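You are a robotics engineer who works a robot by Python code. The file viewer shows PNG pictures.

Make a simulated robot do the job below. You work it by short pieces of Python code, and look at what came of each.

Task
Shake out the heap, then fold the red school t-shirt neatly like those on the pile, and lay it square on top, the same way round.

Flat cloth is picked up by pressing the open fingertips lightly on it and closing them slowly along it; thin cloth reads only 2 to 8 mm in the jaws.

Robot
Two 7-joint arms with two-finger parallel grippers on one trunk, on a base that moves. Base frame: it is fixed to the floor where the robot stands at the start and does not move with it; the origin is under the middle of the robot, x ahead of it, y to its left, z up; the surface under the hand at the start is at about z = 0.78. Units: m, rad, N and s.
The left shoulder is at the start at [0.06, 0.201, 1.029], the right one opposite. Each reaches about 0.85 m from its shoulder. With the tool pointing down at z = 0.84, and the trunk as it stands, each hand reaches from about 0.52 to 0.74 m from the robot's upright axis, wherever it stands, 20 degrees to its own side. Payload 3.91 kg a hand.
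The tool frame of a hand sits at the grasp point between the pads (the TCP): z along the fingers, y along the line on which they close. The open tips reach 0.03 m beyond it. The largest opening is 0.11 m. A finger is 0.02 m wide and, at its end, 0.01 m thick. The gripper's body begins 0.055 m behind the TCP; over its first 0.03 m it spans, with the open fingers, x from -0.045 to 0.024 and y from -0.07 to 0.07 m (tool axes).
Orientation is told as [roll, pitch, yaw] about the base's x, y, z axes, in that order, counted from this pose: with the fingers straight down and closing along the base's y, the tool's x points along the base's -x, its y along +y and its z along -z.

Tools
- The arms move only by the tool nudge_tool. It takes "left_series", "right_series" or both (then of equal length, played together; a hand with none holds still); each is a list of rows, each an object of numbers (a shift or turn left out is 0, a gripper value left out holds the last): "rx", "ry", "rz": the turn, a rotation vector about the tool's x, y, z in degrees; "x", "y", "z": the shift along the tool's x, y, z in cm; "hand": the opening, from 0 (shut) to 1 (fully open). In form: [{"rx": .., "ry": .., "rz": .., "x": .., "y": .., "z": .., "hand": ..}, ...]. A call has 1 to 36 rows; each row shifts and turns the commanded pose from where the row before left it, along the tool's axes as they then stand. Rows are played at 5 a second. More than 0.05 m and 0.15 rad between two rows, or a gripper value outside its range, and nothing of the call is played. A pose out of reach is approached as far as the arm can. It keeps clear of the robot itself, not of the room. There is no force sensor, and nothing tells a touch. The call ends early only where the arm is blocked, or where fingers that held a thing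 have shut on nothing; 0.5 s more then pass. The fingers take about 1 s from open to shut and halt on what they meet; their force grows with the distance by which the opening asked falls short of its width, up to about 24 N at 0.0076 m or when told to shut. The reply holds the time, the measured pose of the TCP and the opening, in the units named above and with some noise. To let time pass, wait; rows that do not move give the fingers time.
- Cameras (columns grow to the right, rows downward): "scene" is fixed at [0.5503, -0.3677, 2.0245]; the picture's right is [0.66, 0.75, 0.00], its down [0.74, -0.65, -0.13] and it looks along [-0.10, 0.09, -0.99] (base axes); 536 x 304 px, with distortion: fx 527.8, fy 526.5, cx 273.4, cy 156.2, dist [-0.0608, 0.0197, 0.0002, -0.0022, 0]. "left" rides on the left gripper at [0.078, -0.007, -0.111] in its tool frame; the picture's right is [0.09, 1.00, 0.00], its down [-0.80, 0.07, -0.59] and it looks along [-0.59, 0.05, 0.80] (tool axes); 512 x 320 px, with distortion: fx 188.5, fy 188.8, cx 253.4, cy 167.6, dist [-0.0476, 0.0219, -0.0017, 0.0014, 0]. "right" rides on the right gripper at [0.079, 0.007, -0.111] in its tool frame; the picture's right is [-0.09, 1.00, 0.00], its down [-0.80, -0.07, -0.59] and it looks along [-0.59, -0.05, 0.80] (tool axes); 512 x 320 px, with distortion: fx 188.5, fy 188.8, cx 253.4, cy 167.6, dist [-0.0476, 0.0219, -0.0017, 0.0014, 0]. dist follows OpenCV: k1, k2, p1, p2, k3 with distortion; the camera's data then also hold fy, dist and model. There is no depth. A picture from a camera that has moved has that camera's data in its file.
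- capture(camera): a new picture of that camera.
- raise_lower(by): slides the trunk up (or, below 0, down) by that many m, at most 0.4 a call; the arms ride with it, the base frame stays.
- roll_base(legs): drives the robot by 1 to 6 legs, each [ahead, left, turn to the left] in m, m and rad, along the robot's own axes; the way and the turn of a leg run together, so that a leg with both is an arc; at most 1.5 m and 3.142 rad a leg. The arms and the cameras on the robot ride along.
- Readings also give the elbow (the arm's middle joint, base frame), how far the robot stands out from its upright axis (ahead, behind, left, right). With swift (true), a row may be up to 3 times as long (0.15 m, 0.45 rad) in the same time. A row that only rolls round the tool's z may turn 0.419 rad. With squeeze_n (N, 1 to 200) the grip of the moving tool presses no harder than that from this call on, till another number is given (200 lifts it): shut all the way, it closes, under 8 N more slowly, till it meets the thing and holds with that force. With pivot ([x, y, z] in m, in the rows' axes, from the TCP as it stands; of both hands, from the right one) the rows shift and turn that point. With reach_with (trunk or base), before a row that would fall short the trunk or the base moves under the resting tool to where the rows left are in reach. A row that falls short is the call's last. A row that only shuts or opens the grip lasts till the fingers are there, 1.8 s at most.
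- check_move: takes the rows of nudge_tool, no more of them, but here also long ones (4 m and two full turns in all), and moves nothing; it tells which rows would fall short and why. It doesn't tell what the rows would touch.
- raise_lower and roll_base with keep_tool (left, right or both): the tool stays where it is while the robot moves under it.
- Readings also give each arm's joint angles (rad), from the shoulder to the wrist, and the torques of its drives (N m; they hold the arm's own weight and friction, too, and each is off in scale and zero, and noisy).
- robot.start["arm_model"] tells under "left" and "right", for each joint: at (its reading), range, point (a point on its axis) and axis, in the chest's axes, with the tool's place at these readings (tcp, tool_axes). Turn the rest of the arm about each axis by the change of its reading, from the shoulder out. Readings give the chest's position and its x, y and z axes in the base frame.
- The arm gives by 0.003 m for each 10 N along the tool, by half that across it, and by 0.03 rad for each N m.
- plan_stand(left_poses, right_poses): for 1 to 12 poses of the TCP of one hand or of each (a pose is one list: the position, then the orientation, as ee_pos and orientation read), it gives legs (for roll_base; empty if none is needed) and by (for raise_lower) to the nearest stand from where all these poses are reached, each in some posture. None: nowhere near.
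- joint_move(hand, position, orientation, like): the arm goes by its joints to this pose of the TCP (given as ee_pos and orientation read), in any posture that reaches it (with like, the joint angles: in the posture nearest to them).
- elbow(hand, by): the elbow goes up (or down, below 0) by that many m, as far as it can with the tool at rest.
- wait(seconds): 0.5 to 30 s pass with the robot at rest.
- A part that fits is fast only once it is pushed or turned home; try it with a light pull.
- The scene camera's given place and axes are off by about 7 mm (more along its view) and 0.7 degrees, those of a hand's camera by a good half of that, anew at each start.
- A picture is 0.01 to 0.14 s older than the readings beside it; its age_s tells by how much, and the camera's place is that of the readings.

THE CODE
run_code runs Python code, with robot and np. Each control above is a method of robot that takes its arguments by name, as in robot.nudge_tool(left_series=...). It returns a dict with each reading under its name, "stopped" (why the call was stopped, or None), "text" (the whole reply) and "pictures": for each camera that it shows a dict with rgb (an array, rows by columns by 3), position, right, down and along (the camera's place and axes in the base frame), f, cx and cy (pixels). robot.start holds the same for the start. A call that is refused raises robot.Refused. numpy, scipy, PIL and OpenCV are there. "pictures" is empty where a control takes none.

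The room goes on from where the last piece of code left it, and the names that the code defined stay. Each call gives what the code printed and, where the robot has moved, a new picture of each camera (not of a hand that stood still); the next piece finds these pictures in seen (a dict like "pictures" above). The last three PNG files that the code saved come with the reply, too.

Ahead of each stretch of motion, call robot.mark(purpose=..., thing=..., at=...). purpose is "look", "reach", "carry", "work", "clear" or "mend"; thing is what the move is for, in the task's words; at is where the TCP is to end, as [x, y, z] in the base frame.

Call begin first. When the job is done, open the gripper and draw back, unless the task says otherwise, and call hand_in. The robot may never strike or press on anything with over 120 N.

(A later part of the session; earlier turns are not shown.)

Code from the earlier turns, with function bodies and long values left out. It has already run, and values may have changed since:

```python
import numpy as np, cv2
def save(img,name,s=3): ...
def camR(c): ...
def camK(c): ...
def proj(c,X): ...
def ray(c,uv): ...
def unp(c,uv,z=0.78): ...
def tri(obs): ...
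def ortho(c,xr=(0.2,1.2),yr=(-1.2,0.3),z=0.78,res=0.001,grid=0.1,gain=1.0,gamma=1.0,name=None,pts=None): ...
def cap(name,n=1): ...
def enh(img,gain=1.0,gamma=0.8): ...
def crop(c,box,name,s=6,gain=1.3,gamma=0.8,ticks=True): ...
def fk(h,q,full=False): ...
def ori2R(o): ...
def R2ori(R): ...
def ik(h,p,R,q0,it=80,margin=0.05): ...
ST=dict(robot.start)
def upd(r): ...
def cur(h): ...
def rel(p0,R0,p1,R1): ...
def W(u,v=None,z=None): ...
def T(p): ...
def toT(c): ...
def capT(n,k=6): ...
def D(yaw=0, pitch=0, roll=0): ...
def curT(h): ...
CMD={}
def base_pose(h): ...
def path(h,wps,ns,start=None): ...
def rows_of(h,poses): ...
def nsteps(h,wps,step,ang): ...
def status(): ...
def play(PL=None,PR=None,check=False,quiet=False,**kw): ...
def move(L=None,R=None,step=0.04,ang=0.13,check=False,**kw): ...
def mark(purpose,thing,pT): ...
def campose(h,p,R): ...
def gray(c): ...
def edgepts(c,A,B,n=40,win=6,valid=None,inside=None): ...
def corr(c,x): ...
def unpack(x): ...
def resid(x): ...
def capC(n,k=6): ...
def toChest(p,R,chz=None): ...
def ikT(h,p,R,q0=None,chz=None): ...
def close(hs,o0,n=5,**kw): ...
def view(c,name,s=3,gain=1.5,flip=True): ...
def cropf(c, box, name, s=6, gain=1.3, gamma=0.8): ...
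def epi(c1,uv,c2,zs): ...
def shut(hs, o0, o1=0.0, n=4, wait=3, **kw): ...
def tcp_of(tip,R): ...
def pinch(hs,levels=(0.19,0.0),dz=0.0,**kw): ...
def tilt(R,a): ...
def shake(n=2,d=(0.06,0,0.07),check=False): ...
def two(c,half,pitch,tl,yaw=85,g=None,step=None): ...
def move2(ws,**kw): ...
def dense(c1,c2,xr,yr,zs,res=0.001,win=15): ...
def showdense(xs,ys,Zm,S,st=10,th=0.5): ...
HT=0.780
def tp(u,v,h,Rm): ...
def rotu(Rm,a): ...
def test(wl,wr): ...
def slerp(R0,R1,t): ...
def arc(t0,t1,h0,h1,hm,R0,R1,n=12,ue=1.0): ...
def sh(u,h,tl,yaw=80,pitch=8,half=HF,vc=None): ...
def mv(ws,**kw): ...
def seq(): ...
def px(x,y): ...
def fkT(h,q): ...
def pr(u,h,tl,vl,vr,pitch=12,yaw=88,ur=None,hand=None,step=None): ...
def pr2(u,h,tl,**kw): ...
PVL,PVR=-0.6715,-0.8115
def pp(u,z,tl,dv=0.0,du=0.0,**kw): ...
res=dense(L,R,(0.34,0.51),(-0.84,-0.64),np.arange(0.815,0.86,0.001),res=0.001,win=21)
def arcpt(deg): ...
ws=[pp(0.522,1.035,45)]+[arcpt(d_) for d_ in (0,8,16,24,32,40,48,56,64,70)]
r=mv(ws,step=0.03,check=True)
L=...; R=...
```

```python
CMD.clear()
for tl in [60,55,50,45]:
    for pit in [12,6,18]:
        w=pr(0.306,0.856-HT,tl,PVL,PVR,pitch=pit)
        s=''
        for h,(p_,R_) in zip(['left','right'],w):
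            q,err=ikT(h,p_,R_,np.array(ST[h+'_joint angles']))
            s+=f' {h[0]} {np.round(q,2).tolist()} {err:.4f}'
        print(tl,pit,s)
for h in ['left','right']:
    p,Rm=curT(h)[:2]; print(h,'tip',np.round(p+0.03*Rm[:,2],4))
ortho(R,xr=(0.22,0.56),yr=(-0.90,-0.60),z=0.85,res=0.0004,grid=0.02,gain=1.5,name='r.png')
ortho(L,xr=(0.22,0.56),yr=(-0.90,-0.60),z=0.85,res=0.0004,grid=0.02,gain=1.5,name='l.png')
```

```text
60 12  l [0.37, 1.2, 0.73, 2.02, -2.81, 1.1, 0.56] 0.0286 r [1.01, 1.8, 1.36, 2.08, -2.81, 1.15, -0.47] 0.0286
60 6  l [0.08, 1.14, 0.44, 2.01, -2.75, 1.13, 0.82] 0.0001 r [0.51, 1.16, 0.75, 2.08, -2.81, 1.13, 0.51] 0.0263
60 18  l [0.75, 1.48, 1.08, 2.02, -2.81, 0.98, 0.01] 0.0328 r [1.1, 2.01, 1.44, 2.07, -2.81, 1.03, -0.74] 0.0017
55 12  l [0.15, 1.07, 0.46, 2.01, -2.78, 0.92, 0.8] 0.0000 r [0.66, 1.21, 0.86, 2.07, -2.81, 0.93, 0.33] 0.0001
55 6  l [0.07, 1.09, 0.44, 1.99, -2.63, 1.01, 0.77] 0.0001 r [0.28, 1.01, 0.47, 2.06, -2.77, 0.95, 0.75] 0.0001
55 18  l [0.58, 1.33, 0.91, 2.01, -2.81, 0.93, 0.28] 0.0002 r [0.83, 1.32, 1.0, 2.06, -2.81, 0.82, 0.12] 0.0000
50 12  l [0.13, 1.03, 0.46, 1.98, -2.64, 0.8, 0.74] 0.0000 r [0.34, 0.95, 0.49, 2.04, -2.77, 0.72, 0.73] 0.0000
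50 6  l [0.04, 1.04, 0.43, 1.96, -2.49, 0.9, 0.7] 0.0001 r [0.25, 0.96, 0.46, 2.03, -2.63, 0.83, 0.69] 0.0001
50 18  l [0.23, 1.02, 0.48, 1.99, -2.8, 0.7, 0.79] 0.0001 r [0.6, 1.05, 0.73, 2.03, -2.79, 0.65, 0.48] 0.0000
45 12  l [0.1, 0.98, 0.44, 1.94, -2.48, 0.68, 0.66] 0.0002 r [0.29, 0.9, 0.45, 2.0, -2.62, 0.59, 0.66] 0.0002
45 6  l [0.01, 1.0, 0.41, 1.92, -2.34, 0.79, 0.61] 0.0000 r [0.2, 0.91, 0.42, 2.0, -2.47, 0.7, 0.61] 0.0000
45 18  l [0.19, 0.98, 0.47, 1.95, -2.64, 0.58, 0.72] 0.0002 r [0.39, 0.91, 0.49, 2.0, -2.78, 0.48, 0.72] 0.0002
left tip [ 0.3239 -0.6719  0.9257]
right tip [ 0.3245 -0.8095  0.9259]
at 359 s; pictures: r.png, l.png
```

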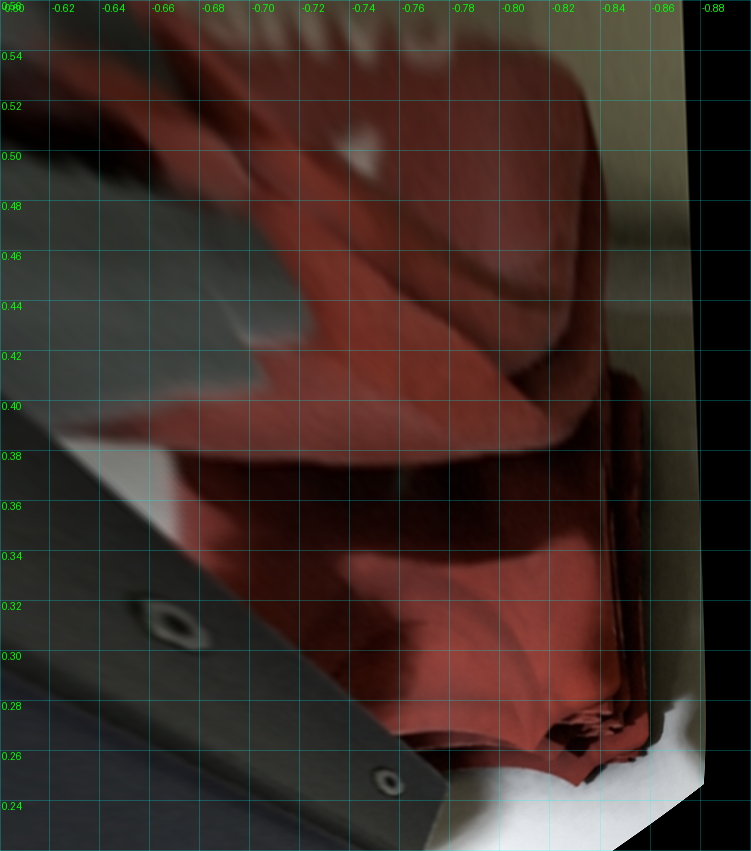

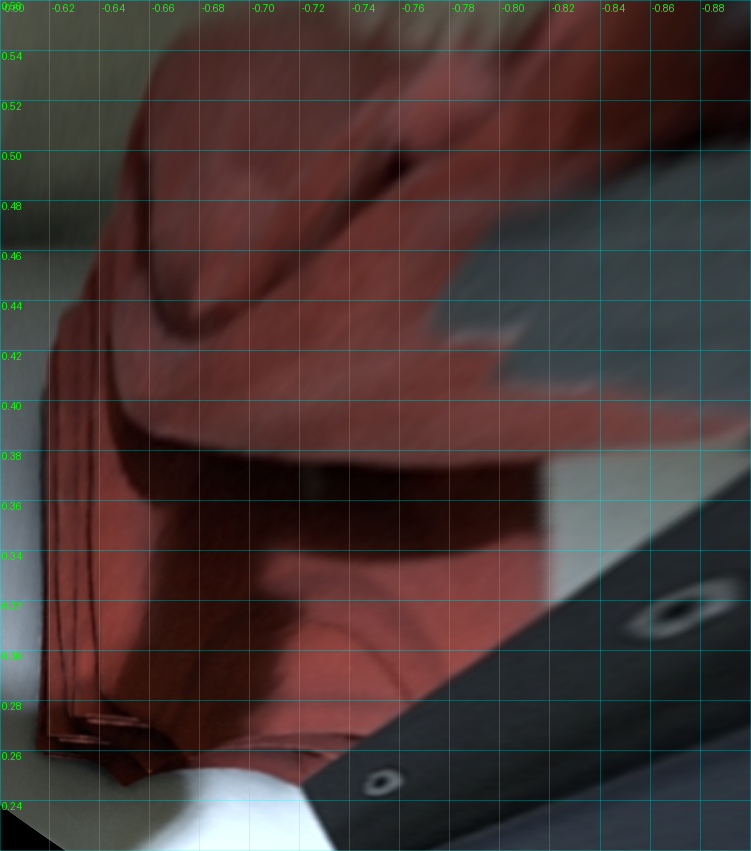

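```python
def pq(u,z,tl,pit,**kw): return pr(u,z-HT,tl,PVL,PVR+0.001,pitch=pit,**kw)
ws=[pq(0.316,0.903,54,10),pq(0.310,0.880,50,8),pq(0.307,0.859,48,8)]
r=mv(ws,step=0.014,ang=0.06,check=True); print(r['text'][:300])
if 'every row' in r['text']:
    mv(ws,step=0.014,ang=0.06)
    L=capC('left',k=4); R=capC('right',k=4)
    view(L,'l.png',s=2,gain=1.6); view(R,'r.png',s=2,gain=1.6)
```

```text
6 rows: every row is in reach
every row is in reach
left pT [ 0.2851 -0.6679  0.8792] ypr [-94.9   6.7  48.8] open 0.0066 q [0.07, 1.007, 0.442, 1.962, -2.491, 0.822, 0.681] elb [ 0.08 -0.43  1.24]
right pT [ 0.2848 -0.8172  0.879 ] ypr [ 94.8   6.7 -48.7] open 0.0046 q [0.258, 0.93, 0.461, 2.028, -2.608, 0.749, 0.667] elb [ 0.06 -1.05  1.24]
t 361.4 chest [-0.26  -0.712  1.076] stopped None
at 361 s; pictures: scene, right, left, l.png, r.png
```

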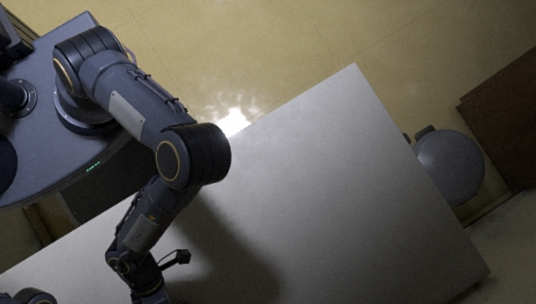

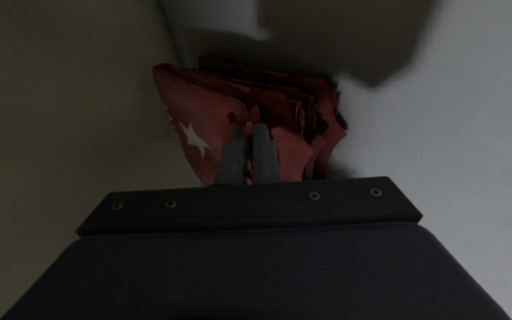

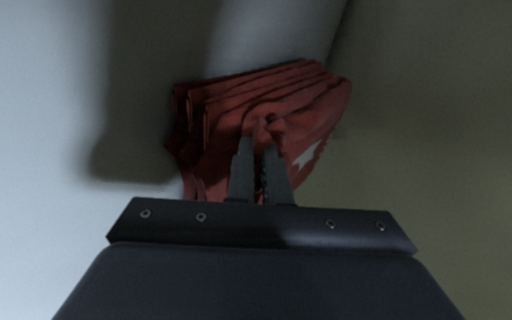

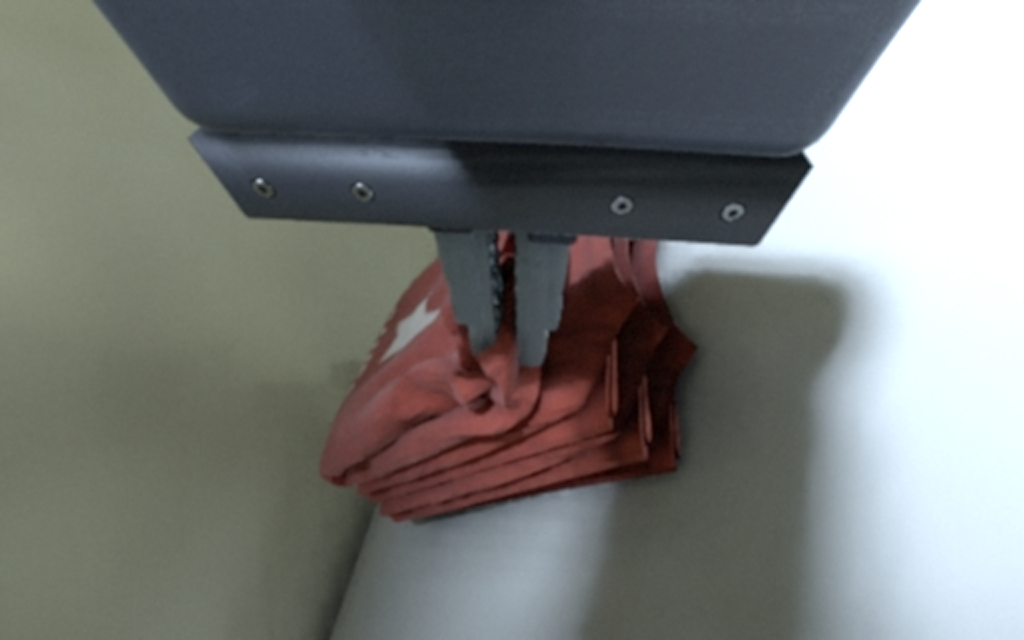

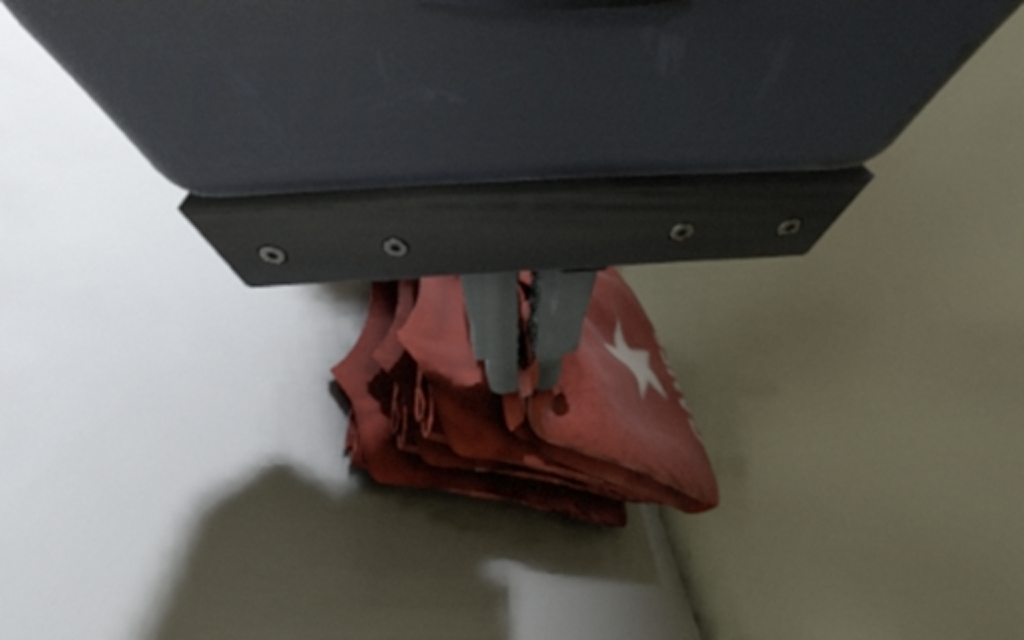

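```python
def camAt(c,h,p,Rm):
    c0=campose(h,np.array(p),Rm); cc=dict(c); cc.update({k:v for k,v in c0.items() if k in('position','right','down','along')}); return cc
Lp=camAt(L,'left',[0.2984,-0.6657,0.9402],D(-99.3,7.9,60.7)); Rp=camAt(R,'right',[0.299,-0.8157,0.9404],D(99.4,7.6,-60.9))
print('check',np.round(Lp['along'],2),np.round(L['along'],2))
print('fold corner L',tri([(L,px(321,470)),(Lp,px(457,524))]))
print('fold corner R',tri([(R,px(716,503)),(Rp,px(575,562))]))
res=dense(L,R,(0.34,0.51),(-0.84,-0.64),np.arange(0.84,0.895,0.001),res=0.001,win=25)
showdense(*res,st=14,th=0.6)
cropf(R,(130,50,260,190),'r.png',s=7,gain=2.2)
cropf(L,(250,50,370,200),'l.png',s=7,gain=1.6)
ortho(R,xr=(0.22,0.56),yr=(-0.90,-0.60),z=0.868,res=0.0004,grid=0.02,gain=2.2,name='o.png')
```

```text
check [ 0.61 -0.74 -0.26] [ 0.58 -0.7  -0.42]
fold corner L (array([ 0.5092, -0.6606,  0.8637]), [array([-0.3,  1.3]), array([ 0.1, -1.3])])
fold corner R (array([ 0.5356, -0.8335,  0.8493]), [array([-1. , -3.4]), array([0.3, 3.4])])
       640  654  668  682  696  710  724  738  752  766  780  794  808  822  836
0.510    .    .    .    .    .    .    .   67   74    .   63    .    .    .    .
0.496    .    .    .    .    .    .    .    .   74    .    .    .    .    .    .
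0.482    .    .    .    .    .    .    .    .    .    .    .    .    .    .    .
0.468    .    .    .    .    .    .    .    .    .    .    .    .    .    .    .
0.454    .    .    .    .    .    .    .    .    .   86   86    .    .    .    .
0.440    .    .    .    .    .    .   67   67    .   86    .    .    .    .    .
0.426    .    .    .    .    .    .    .    .    .    .    .    .    .    .    .
0.412    .    .    .    .    .    .    .   79   79    .    .    .    .    .    .
0.398    .    .    .    .    .    .    .    .    .    .    .    .    .    .    .
0.384    .    .    .    .    .    .    .    .    .    .    .    .    .    .    .
0.370    .    .    .    .    .    .    .    .    .    .    .    .    .    .    .
0.356    .    .    .    .    .    .    .    .    .    .    .    .    .    .    .
0.342    .    .    .    .    .    .    .    .    .    .    .    .    .    .    .
at 361 s; pictures: r.png, l.png, o.png
```

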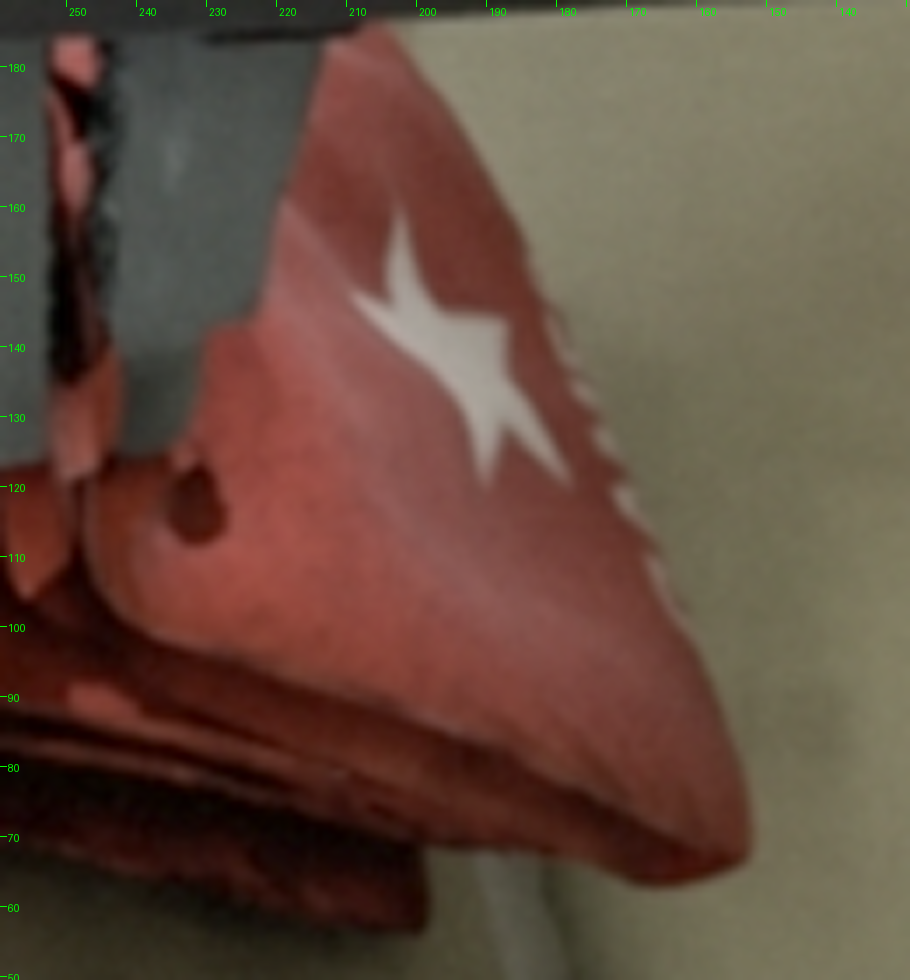

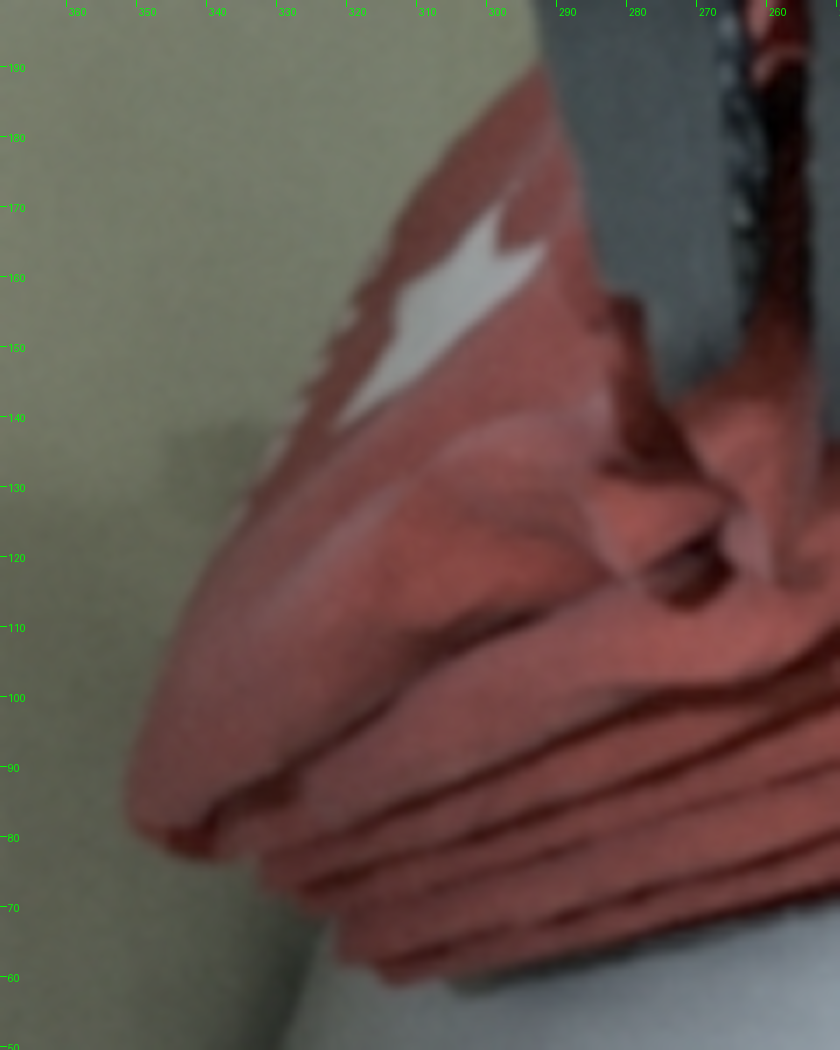

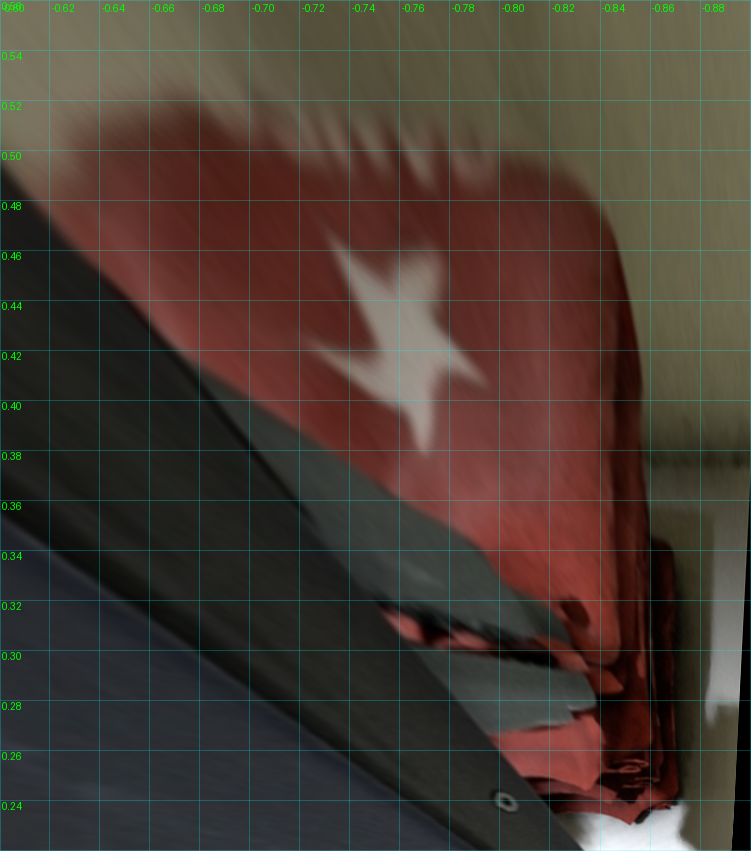

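```python
print('near tip',tri([(R,(209.5,148.5)),(L,(291.5,165))]))
print('far-left tip',tri([(R,(187,144)),(L,(322,138))]))
print('right tip',tri([(R,(190,120)),(L,(298,170))]))
print('far-right tip',tri([(R,(178,120)),(L,(312.5,158.5))]))
def onv(c,q,v):
    d=np.array(ray(c,np.array(q,float))).reshape(-1)[-3:]; o=np.array(c['position']); return np.round(o+(v-o[1])/d[1]*d,3)
for v in (-0.830,-0.835,-0.84): print('R corner',onv(R,(152.5,67),v),' pile bottom corner',onv(R,(199,57),v))
for v in (-0.646,-0.65,-0.655): print('L corner',onv(L,(351,83),v),' pile top',onv(L,(332,74),v),' bottom',onv(L,(314,60),v))
```

```text
near tip (array([ 0.3996, -0.7513,  0.8605]), [array([-0.2,  0.1]), array([-0.2, -0.1])])
far-left tip (array([ 0.4661, -0.7306,  0.8678]), [array([ 0.1, -0.1]), array([0.1, 0.1])])
right tip (array([ 0.4318, -0.7825,  0.8611]), [array([-0.6,  0.2]), array([-0.5, -0.2])])
far-right tip (array([ 0.4654, -0.7732,  0.8666]), [array([-0.4,  0.1]), array([-0.4, -0.1])])
R corner [ 0.539 -0.83   0.85 ]  pile bottom corner [ 0.507 -0.83   0.786]
R corner [ 0.515 -0.835  0.856]  pile bottom corner [ 0.485 -0.835  0.797]
R corner [ 0.491 -0.84   0.862]  pile bottom corner [ 0.464 -0.84   0.808]
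L corner [ 0.469 -0.646  0.872]  pile top [ 0.477 -0.646  0.842]  bottom [ 0.515 -0.646  0.794]
L corner [ 0.484 -0.65   0.868]  pile top [ 0.492 -0.65   0.837]  bottom [ 0.532 -0.65   0.787]
L corner [ 0.502 -0.655  0.864]  pile top [ 0.511 -0.655  0.831]  bottom [ 0.553 -0.655  0.777]
at 361 s; pictures: none, as the robot has not moved
```

```python
def pq(u,z,tl,pit,ur=None,**kw): return pr(u,z-HT,tl,PVL+0.002,PVR+0.003,pitch=pit,ur=ur,**kw)
ws=[pq(0.299,0.862,48,8,ur=0.297),pq(0.290,0.857,48,8,ur=0.286)]
r=mv(ws,step=0.007,check=True); print(r['text'][:300])
if 'every row' in r['text']:
    Lp,Rp=L,R
    mv(ws,step=0.007)
    L=capC('left',k=5); R=capC('right',k=5)
    cropf(R,(130,50,260,190),'r.png',s=7,gain=2.2)
    cropf(L,(250,50,370,200),'l.png',s=7,gain=1.6)
```

```text
4 rows: every row is in reach
every row is in reach
left pT [ 0.2683 -0.6659  0.8767] ypr [-94.9   6.7  48.8] open 0.0066 q [0.079, 1.004, 0.45, 2.019, -2.519, 0.867, 0.716] elb [ 0.08 -0.43  1.24]
right pT [ 0.2643 -0.815   0.8765] ypr [ 94.7   6.7 -48.7] open 0.0046 q [0.267, 0.93, 0.473, 2.096, -2.632, 0.808, 0.702] elb [ 0.06 -1.05  1.24]
t 362.6 chest [-0.259 -0.712  1.076] stopped None
at 363 s; pictures: scene, right, left, r.png, l.png
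```

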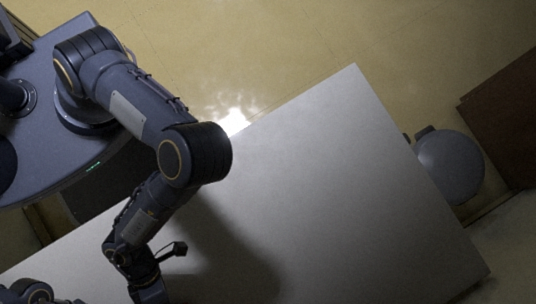

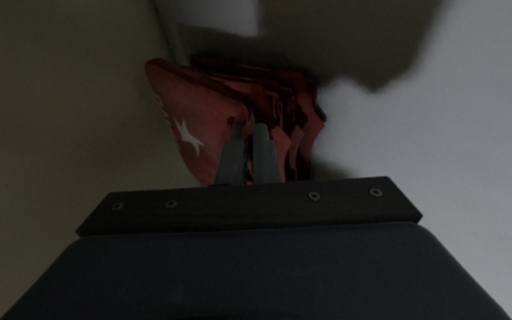

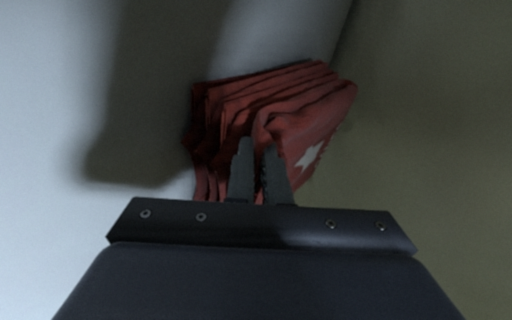

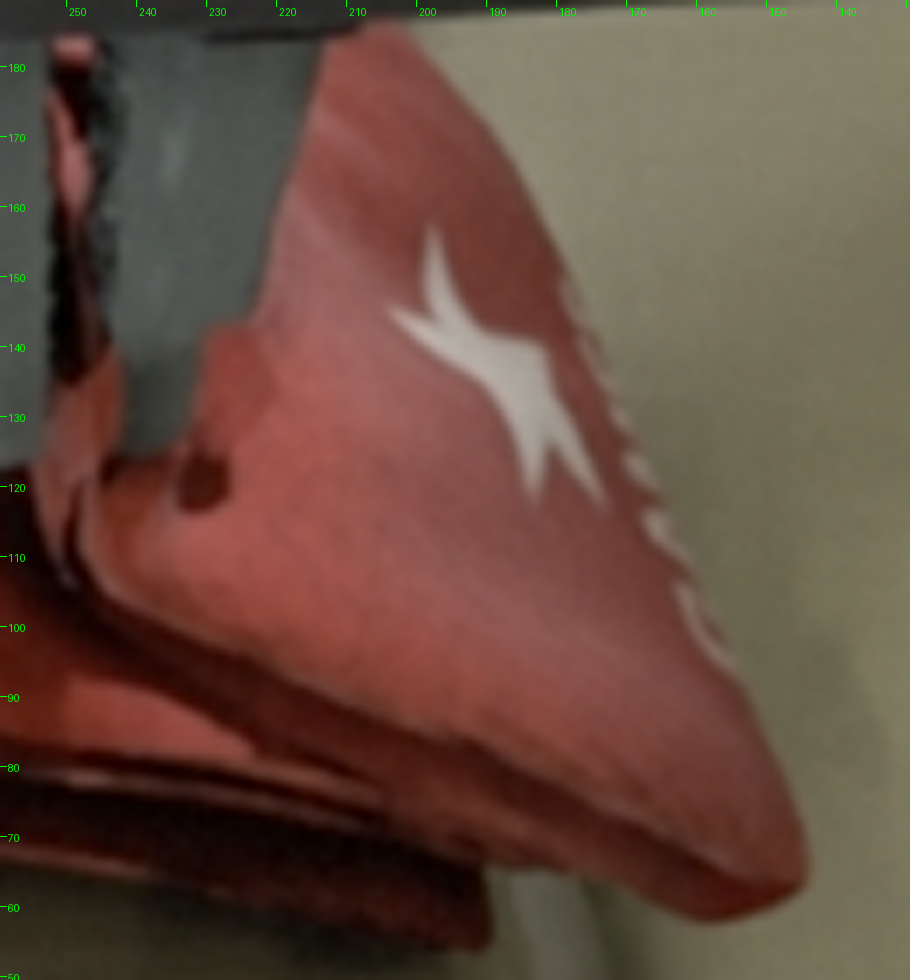

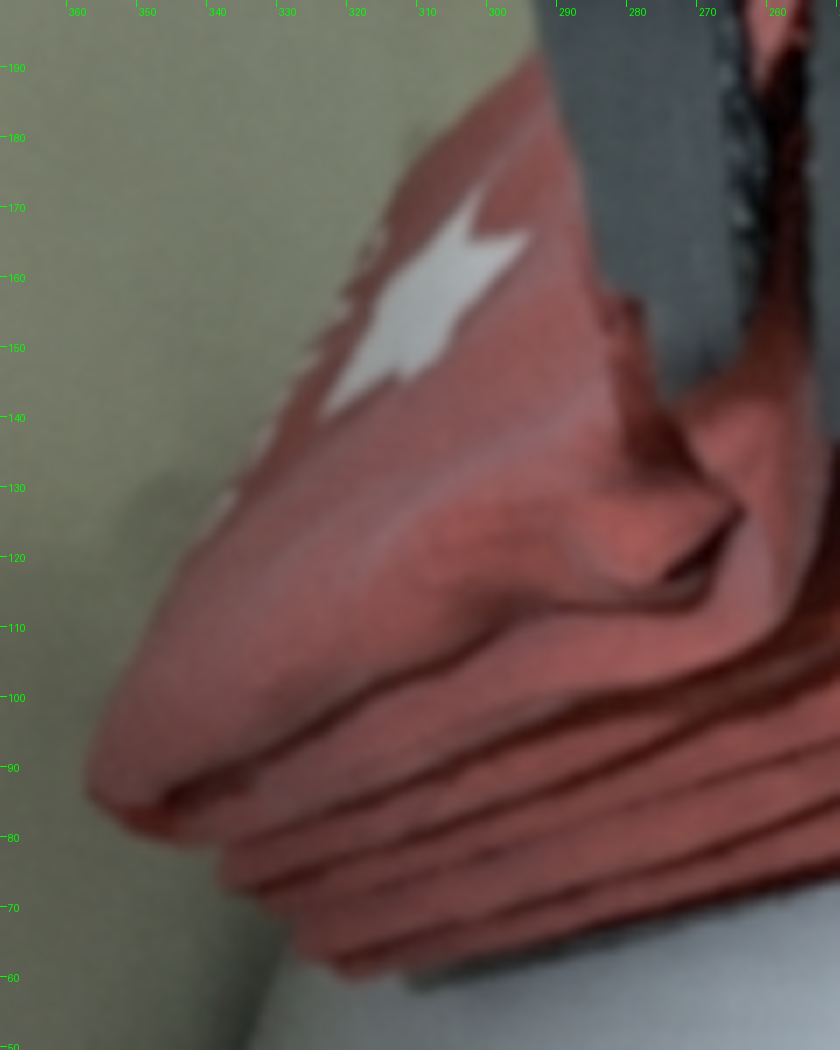

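```python
print('near tip',tri([(R,(204,146)),(L,(293.5,166.5))]))
print('far-left tip',tri([(R,(181.5,139.5)),(L,(324,140))]))
print('left tip',tri([(R,(197.5,157.5)),(L,(311.5,145))]))
print('right tip',tri([(R,(183,117)),(L,(300.5,173))]))
print('far-right tip',tri([(R,(173,117.5)),(L,(315,160))]))
print('R corner (if static)',tri([(R,(144.3,64)),(Rp,(152.5,67))]), 'pile', tri([(R,(189.5,54.5)),(Rp,(199,57))]))
print('L corner (if static)',tri([(L,(357,86.5)),(Lp,(351,83))]), 'pile', tri([(L,(319,59.5)),(Lp,(313,59.5))]))
for v in (-0.830,-0.835,-0.84): print('R corner',onv(R,(144.3,64),v),' pile bottom corner',onv(R,(189.5,54.5),v))
for v in (-0.646,-0.65,-0.655): print('L corner',onv(L,(357,86.5),v),' pile top',onv(L,(338,74),v))
```

```text
near tip (array([ 0.3855, -0.7521,  0.8607]), [array([ 0.1, -0. ]), array([0.1, 0. ])])
far-left tip (array([ 0.4557, -0.7341,  0.8674]), [array([ 0., -0.]), array([0., 0.])])
left tip (array([ 0.41  , -0.7222,  0.8668]), [array([ 0.8, -0.3]), array([0.8, 0.3])])
right tip (array([ 0.4173, -0.7853,  0.8635]), [array([-0.6,  0.2]), array([-0.5, -0.2])])
far-right tip (array([ 0.4523, -0.7743,  0.8673]), [array([-0.8,  0.3]), array([-0.7, -0.3])])
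R corner (if static) (array([ 0.491 , -0.8399,  0.8621]), [array([ 0., -0.]), array([-0.,  0.])]) pile (array([ 0.4725, -0.8379,  0.8032]), [array([ 0., -0.]), array([-0.,  0.])])
L corner (if static) (array([ 0.3737, -0.6216,  0.8942]), [array([ 1.4, -2. ]), array([-1.5,  2.1])]) pile (array([ 0.5201, -0.6467,  0.79  ]), [array([-0. ,  0.3]), array([ 0. , -0.3])])
R corner [ 0.543 -0.83   0.85 ]  pile bottom corner [ 0.511 -0.83   0.786]
R corner [ 0.517 -0.835  0.856]  pile bottom corner [ 0.486 -0.835  0.797]
R corner [ 0.49  -0.84   0.862]  pile bottom corner [ 0.462 -0.84   0.808]
L corner [ 0.455 -0.646  0.877]  pile top [ 0.478 -0.646  0.842]
L corner [ 0.469 -0.65   0.874]  pile top [ 0.493 -0.65   0.837]
L corner [ 0.487 -0.655  0.871]  pile top [ 0.512 -0.655  0.831]
at 363 s; pictures: none, as the robot has not moved
```

```python
mark('clear','folded red t-shirt on the pile',np.array([0.30,-0.76,1.03]))
mv([pq(0.288,0.862,48,8,ur=0.284,hand=0.2)],quiet=True)
ws=[pq(0.270,0.870,46,8,ur=0.266,hand=0.24),pq(0.250,0.888,42,8,ur=0.246,hand=0.28),pq(0.235,0.92,34,10,hand=0.32)]
r=mv(ws,step=0.012,check=True); print(r['text'][:300])
if 'every row' in r['text']:
    mv(ws,step=0.012)
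    L=capC('left',k=5); R=capC('right',k=5)
    view(L,'l.png',s=2,gain=1.6); view(R,'r.png',s=2,gain=1.8)
```

```text
9 rows: every row is in reach
every row is in reach
left pT [ 0.218  -0.6646  0.9439] ypr [-94.1   9.1  34.7] open 0.0356 q [-0.003, 0.681, 0.473, 2.086, -1.827, 0.59, 0.297] elb [ 0.01 -0.42  1.32]
right pT [ 0.2178 -0.8159  0.9442] ypr [ 94.1   9.2 -34.8] open 0.0347 q [0.106, 0.569, 0.396, 2.149, -1.885, 0.445, 0.258] elb [-0.02 -1.03  1.34]
t 366.2 chest [-0.26  -0.712  1.076] stopped None
at 366 s; pictures: scene, right, left, l.png, r.png
```

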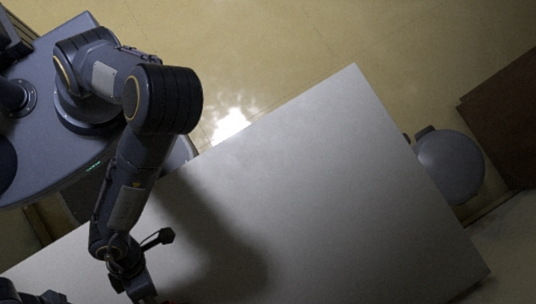

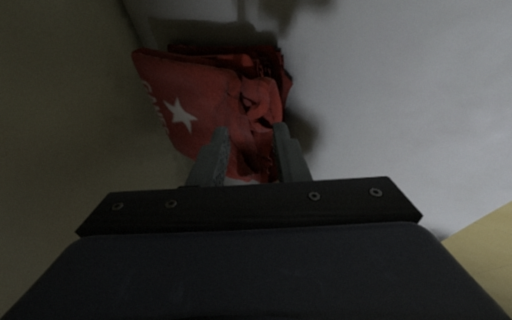

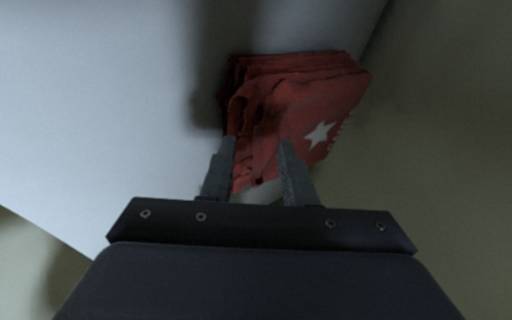

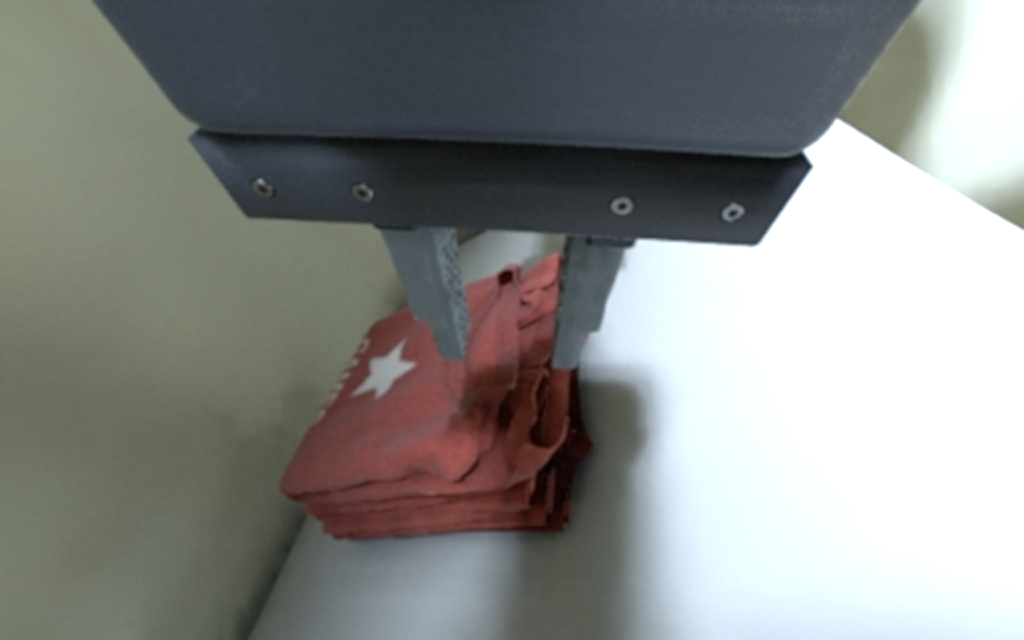

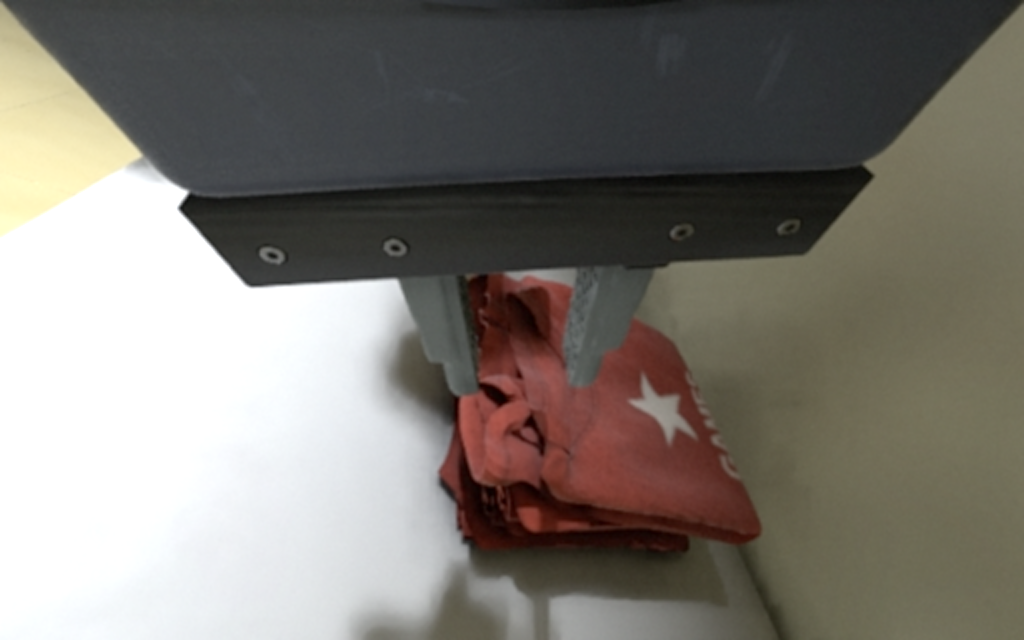

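```python
mark('look','collar of the red t-shirt on the pile',np.array([0.31,-0.745,1.0]))
wl=[(np.array([0.27,-0.55,0.97]),tilt(D(-85,12),10),0.32)]
wr=[(np.array([0.25,-0.80,0.98]),tilt(D(60,6),18),0.5),(np.array([0.335,-0.745,1.01]),D(0,3),0.9)]
r=move(L=wl,R=wr,check=True); print(r['text'][:300])
if 'every row' in r['text']:
    L1,R1=L,R
    move(L=wl,R=wr)
    L=capC('left',k=6); R=capC('right',k=8)
    view(L,'l.png',s=2,gain=1.6); view(R,'r.png',s=2,gain=1.8)
    ortho(R,xr=(0.22,0.56),yr=(-0.90,-0.60),z=0.862,res=0.0003,grid=0.02,gain=1.8,name='o.png')
```

```text
Traceback (most recent call last):
  File "code151", line 4, in <module>
    r=move(L=wl,R=wr,check=True); print(r['text'][:300])
  File "code8", line 64, in move
    ns=np.max([nsteps(h,w,step,ang) for h,w in H.items()],0)
ValueError: setting an array element with a sequence. The requested array has an inhomogeneous shape after 1 dimensions. The detected shape was (2,) + inhomogeneous part.
at 366 s; pictures: none, as the robot has not moved
```

```python
wl=[(np.array([0.24,-0.60,0.965]),tilt(D(-87,12),22),0.32),(np.array([0.28,-0.55,0.97]),tilt(D(-85,12),10),0.32)]
r=move(L=wl,R=wr,check=True); print(r['text'][:300])
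if 'every row' in r['text']:
    L1,R1=L,R
    move(L=wl,R=wr)
    L=capC('left',k=6); R=capC('right',k=8)
    view(L,'l.png',s=2,gain=1.6); view(R,'r.png',s=2,gain=1.8)
    ortho(R,xr=(0.22,0.56),yr=(-0.90,-0.60),z=0.862,res=0.0003,grid=0.02,gain=1.8,name='o.png')
```

```text
14 rows: every row is in reach
every row is in reach
left pT [ 0.2805 -0.5503  0.9706] ypr [-87.5  12.6  10.2] open 0.0356 q [0.41, 0.73, 0.717, 1.607, -0.805, 0.922, -0.92] elb [ 0.   -0.34  1.28]
right pT [ 0.3351 -0.7474  1.0105] ypr [0.1 3.2 0. ] open 0.0987 q [-0.208, 0.963, 0.339, 1.035, -0.642, 1.326, 0.621] elb [ 0.07 -0.92  1.28]
t 370.2 chest [-0.259 -0.711  1.076] stopped None
at 370 s; pictures: scene, right, left, l.png, r.png, o.png
```

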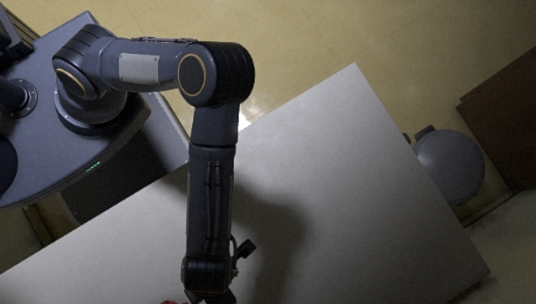

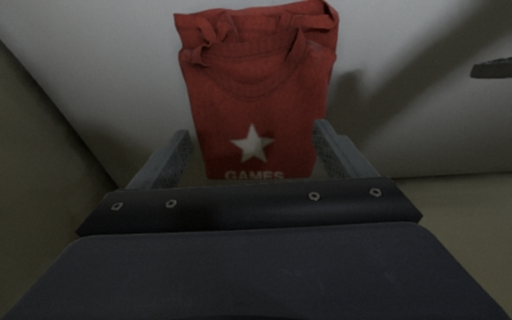

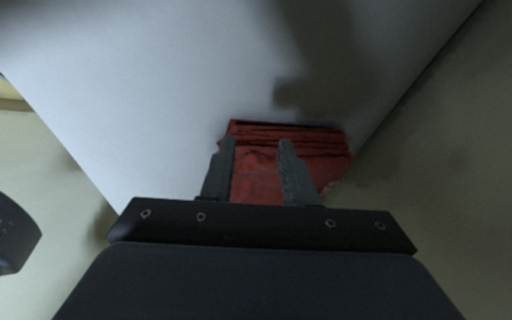

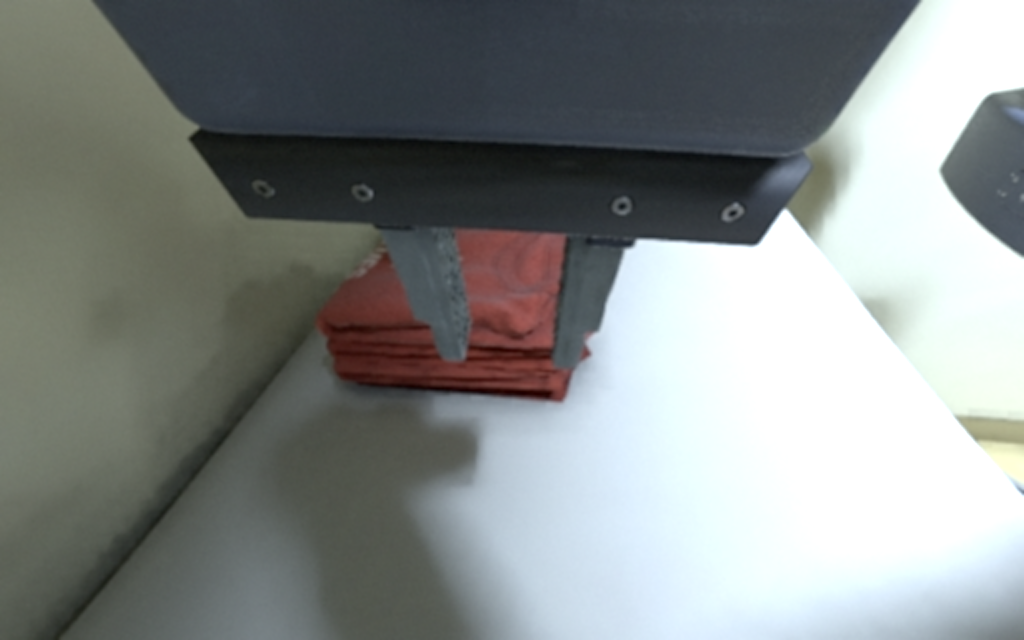

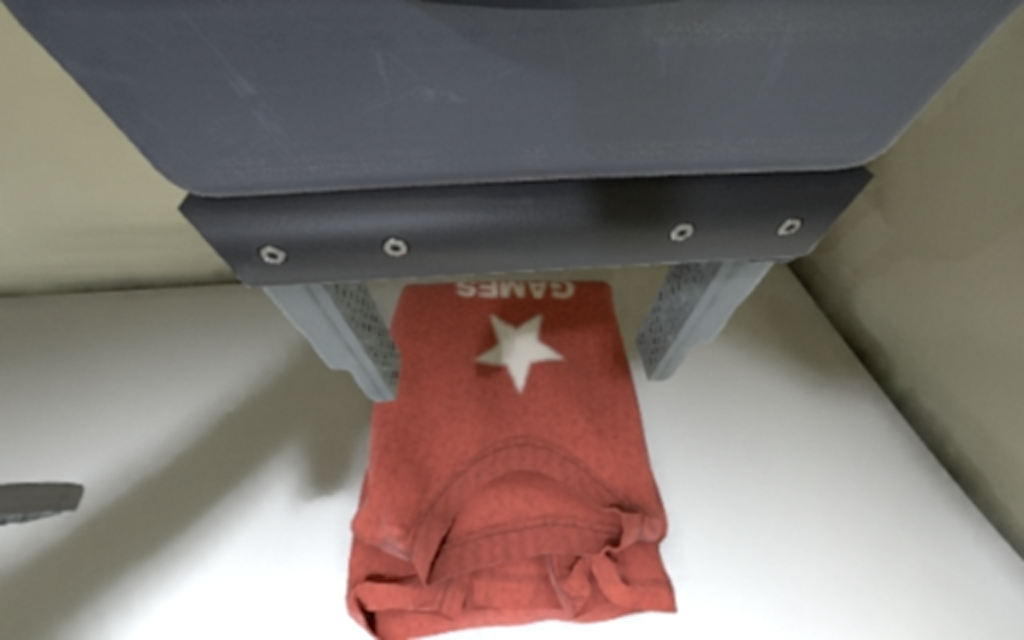

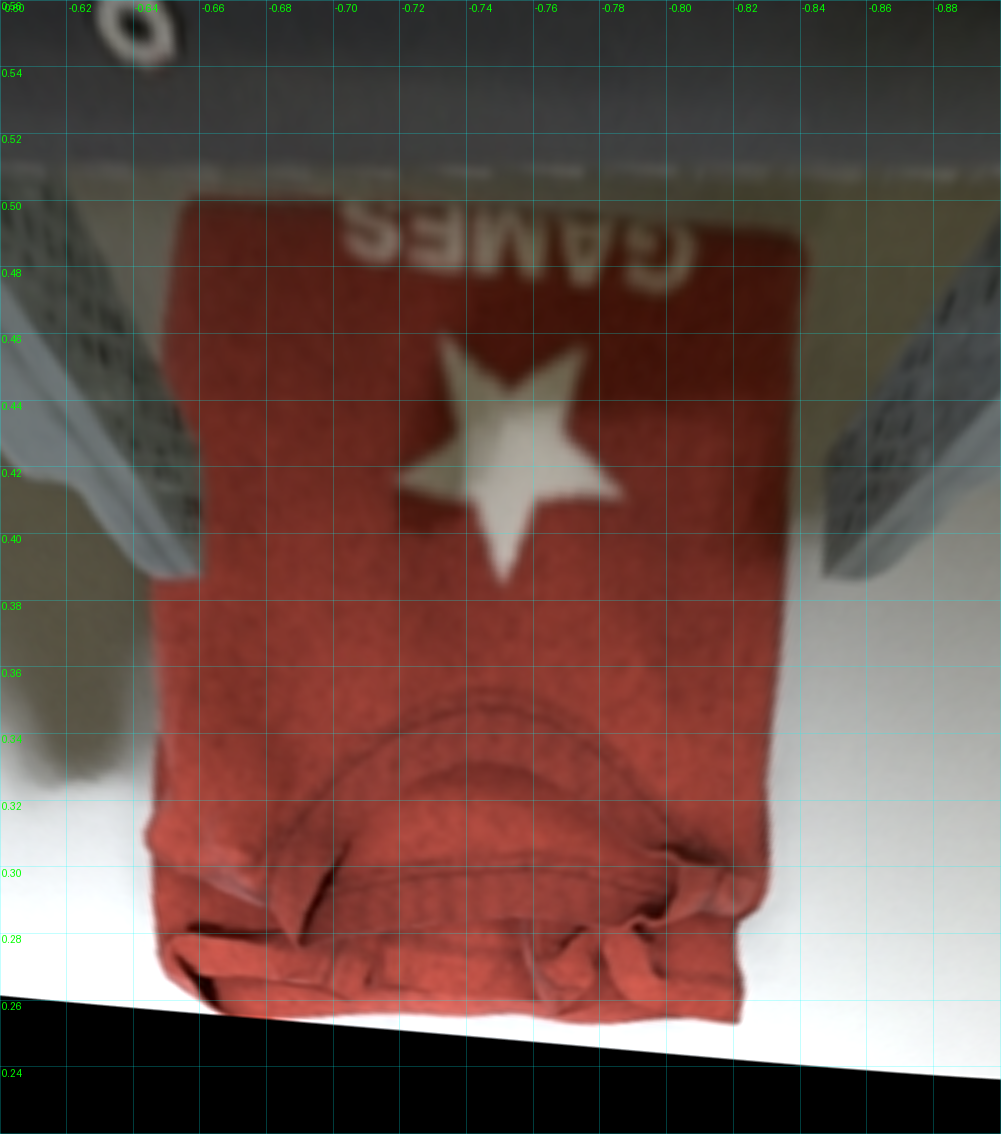

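```python
cropf(R,(165,0,350,75),'r.png',s=6,gain=1.6)
cropf(R1,(220,40,300,190),'l.png',s=7,gain=2.0)
cropf(L1,(205,55,300,200),'o.png',s=7,gain=1.5)
for A_,n in [(R1,'R1'),(L1,'L1')]:
    res=dense(R,A_,(0.245,0.505),(-0.845,-0.64),np.arange(0.825,0.895,0.001),res=0.001,win=17)
    print(n); showdense(*res,st=12,th=0.6)
```

```text
R1
       640  652  664  676  688  700  712  724  736  748  760  772  784  796  808  820  832  844
0.505   58    .   92   92   91    .  114    .    .    .    .    .    .   57    .    .    .   83
0.493   66   90   89   89   90    .    .    .    .   91   90    .    .   89   88   86   85   84
0.481   65   91   89   88   89    .   93   92   91   90   90   89   89   89   89   86   85   86
0.469   93   92   91    .    .   93   92   91   90   89   89   88   88   88   88   88    .   62
0.457   97   92    .    .    .   92   92   86   85   86   87   87   87   87   87    .    .   64
0.445    .    .    .    .    .    .    .   85   84   86   86   85   85    .    .    .    .   67
0.433    .    .    .   98    .    .    .   83   82   82   85   85   85    .    .    .   69   69
0.421    .    .    .    .    .    .    .   84   82   81   84   85   85   83    .    .   69   71
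0.409   94    .    .    .    .    .   85   83   78   79   81   84   84   83    .    .   72   73
0.397    .    .    .    .    .    .   86   82   78   79   79   81   84   84    .    .   73   97
0.385    .    .    .    .    .    .    .    .   79   78   79    .    .   84   83    .   73   98
0.373    .    .    .    .    .    .    .    .    .   79    .    .    .   84    .    .    .    .
0.361    .    .    .    .    .    .    .    .    .   79   79    .   84   85   85    .    .    .
0.349    .    .    .    .    .    .    .    .    .    .   78   80   67   85   85  110    .    .
0.337    .    .    .    .    .   61    .    .    .    .   78   80   81   84   85    .    .    .
0.325   75    .    .    .    .    .    .   76   76    .   78   79   80   82   83    .    .    .
0.313    .    .    .    .    .    .    .    .    .   76   78   80    .    .    .    .    .   65
0.301   70    .    .    .    .    .    .    .    .    .    .   80    .    .    .    .    .    .
0.289    .    .    .    .    .    .    .    .    .    .    .    .    .    .    .    .    .    .
0.277   64    .    .    .    .    .    .    .    .    .    .    .    .    .    .    .    .    .
0.265    .   60    .    .    .    .    .    .    .    .    .    .   81    .    .    .    .    .
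0.253    .    .    .    .    .   94   93    .    .   91    .    .    .    .   49   99    .    .
L1
       640  652  664  676  688  700  712  724  736  748  760  772  784  796  808  820  832  844
0.505    .   84   58   91    .    .    .    .    .    .   64    .    .    .   56   56    .    .
0.493   85   84   90   91   90    .    .    .    .    .    .    .    .    .    .   58   85   85
0.481   78   77    .   91   90    .   94   94   92   91   91   91   90   90   89    .   83   83
0.469   78    .    .    .    .   94   93   91   90   89   89   89   88   88   89    .   83   83
0.457    .    .    .    .    .    .    .   87   87   88   87   87   86   86   86    .    .   84
0.445    .    .    .    .    .    .    .   84   85   86   86   86   86    .    .    .   79   79
0.433    .    .    .   99   98    .    .   83   82   83   86   86   87    .    .    .    .   80
0.421    .    .    .    .   96    .    .   84   83   80   85   86   86   86    .    .    .    .
0.409    .    .    .    .    .    .    .    .   79   80   82   84   85   84    .    .    .    .
0.397    .    .    .    .    .    .    .    .   79   79   81   83   84    .    .    .    .    .
0.385    .    .    .    .    .    .    .    .   79   79   81   83    .    .    .    .    .    .
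0.373   78   78    .    .    .    .    .    .    .   80    .    .    .    .    .    .    .    .
0.361   79    .    .    .    .    .    .    .   79    .    .    .    .    .    .    .    .    .
0.349   98   79    .    .    .   82   82   80   78    .    .    .    .    .    .    .    .    .
0.337   99    .    .    .    .    .   80   79   77    .    .    .    .    .    .    .   82   82
0.325   82   82    .    .    .    .    .   77   77   79    .    .    .    .    .    .    .   81
0.313    .    .    .    .    .    .    .    .   76   78   80   83    .    .    .    .    .   80
0.301    .    .    .    .    .    .    .    .    .    .   80   82    .    .    .    .    .   77
0.289    .    .    .    .    .    .    .    .    .   76    .   82    .    .    .    .    .    .
0.277    .    .    .    .    .    .    .    .    .   76    .   84   85    .    .    .    .    .
0.265  115  115    .    .    .    .    .    .    .    .    .    .    .   65    .    .    .    .
0.253   62  115    .   56   57   59   60    .   84   86   86   84    .   66    .    .    .    .
at 370 s; pictures: r.png, l.png, o.png
```

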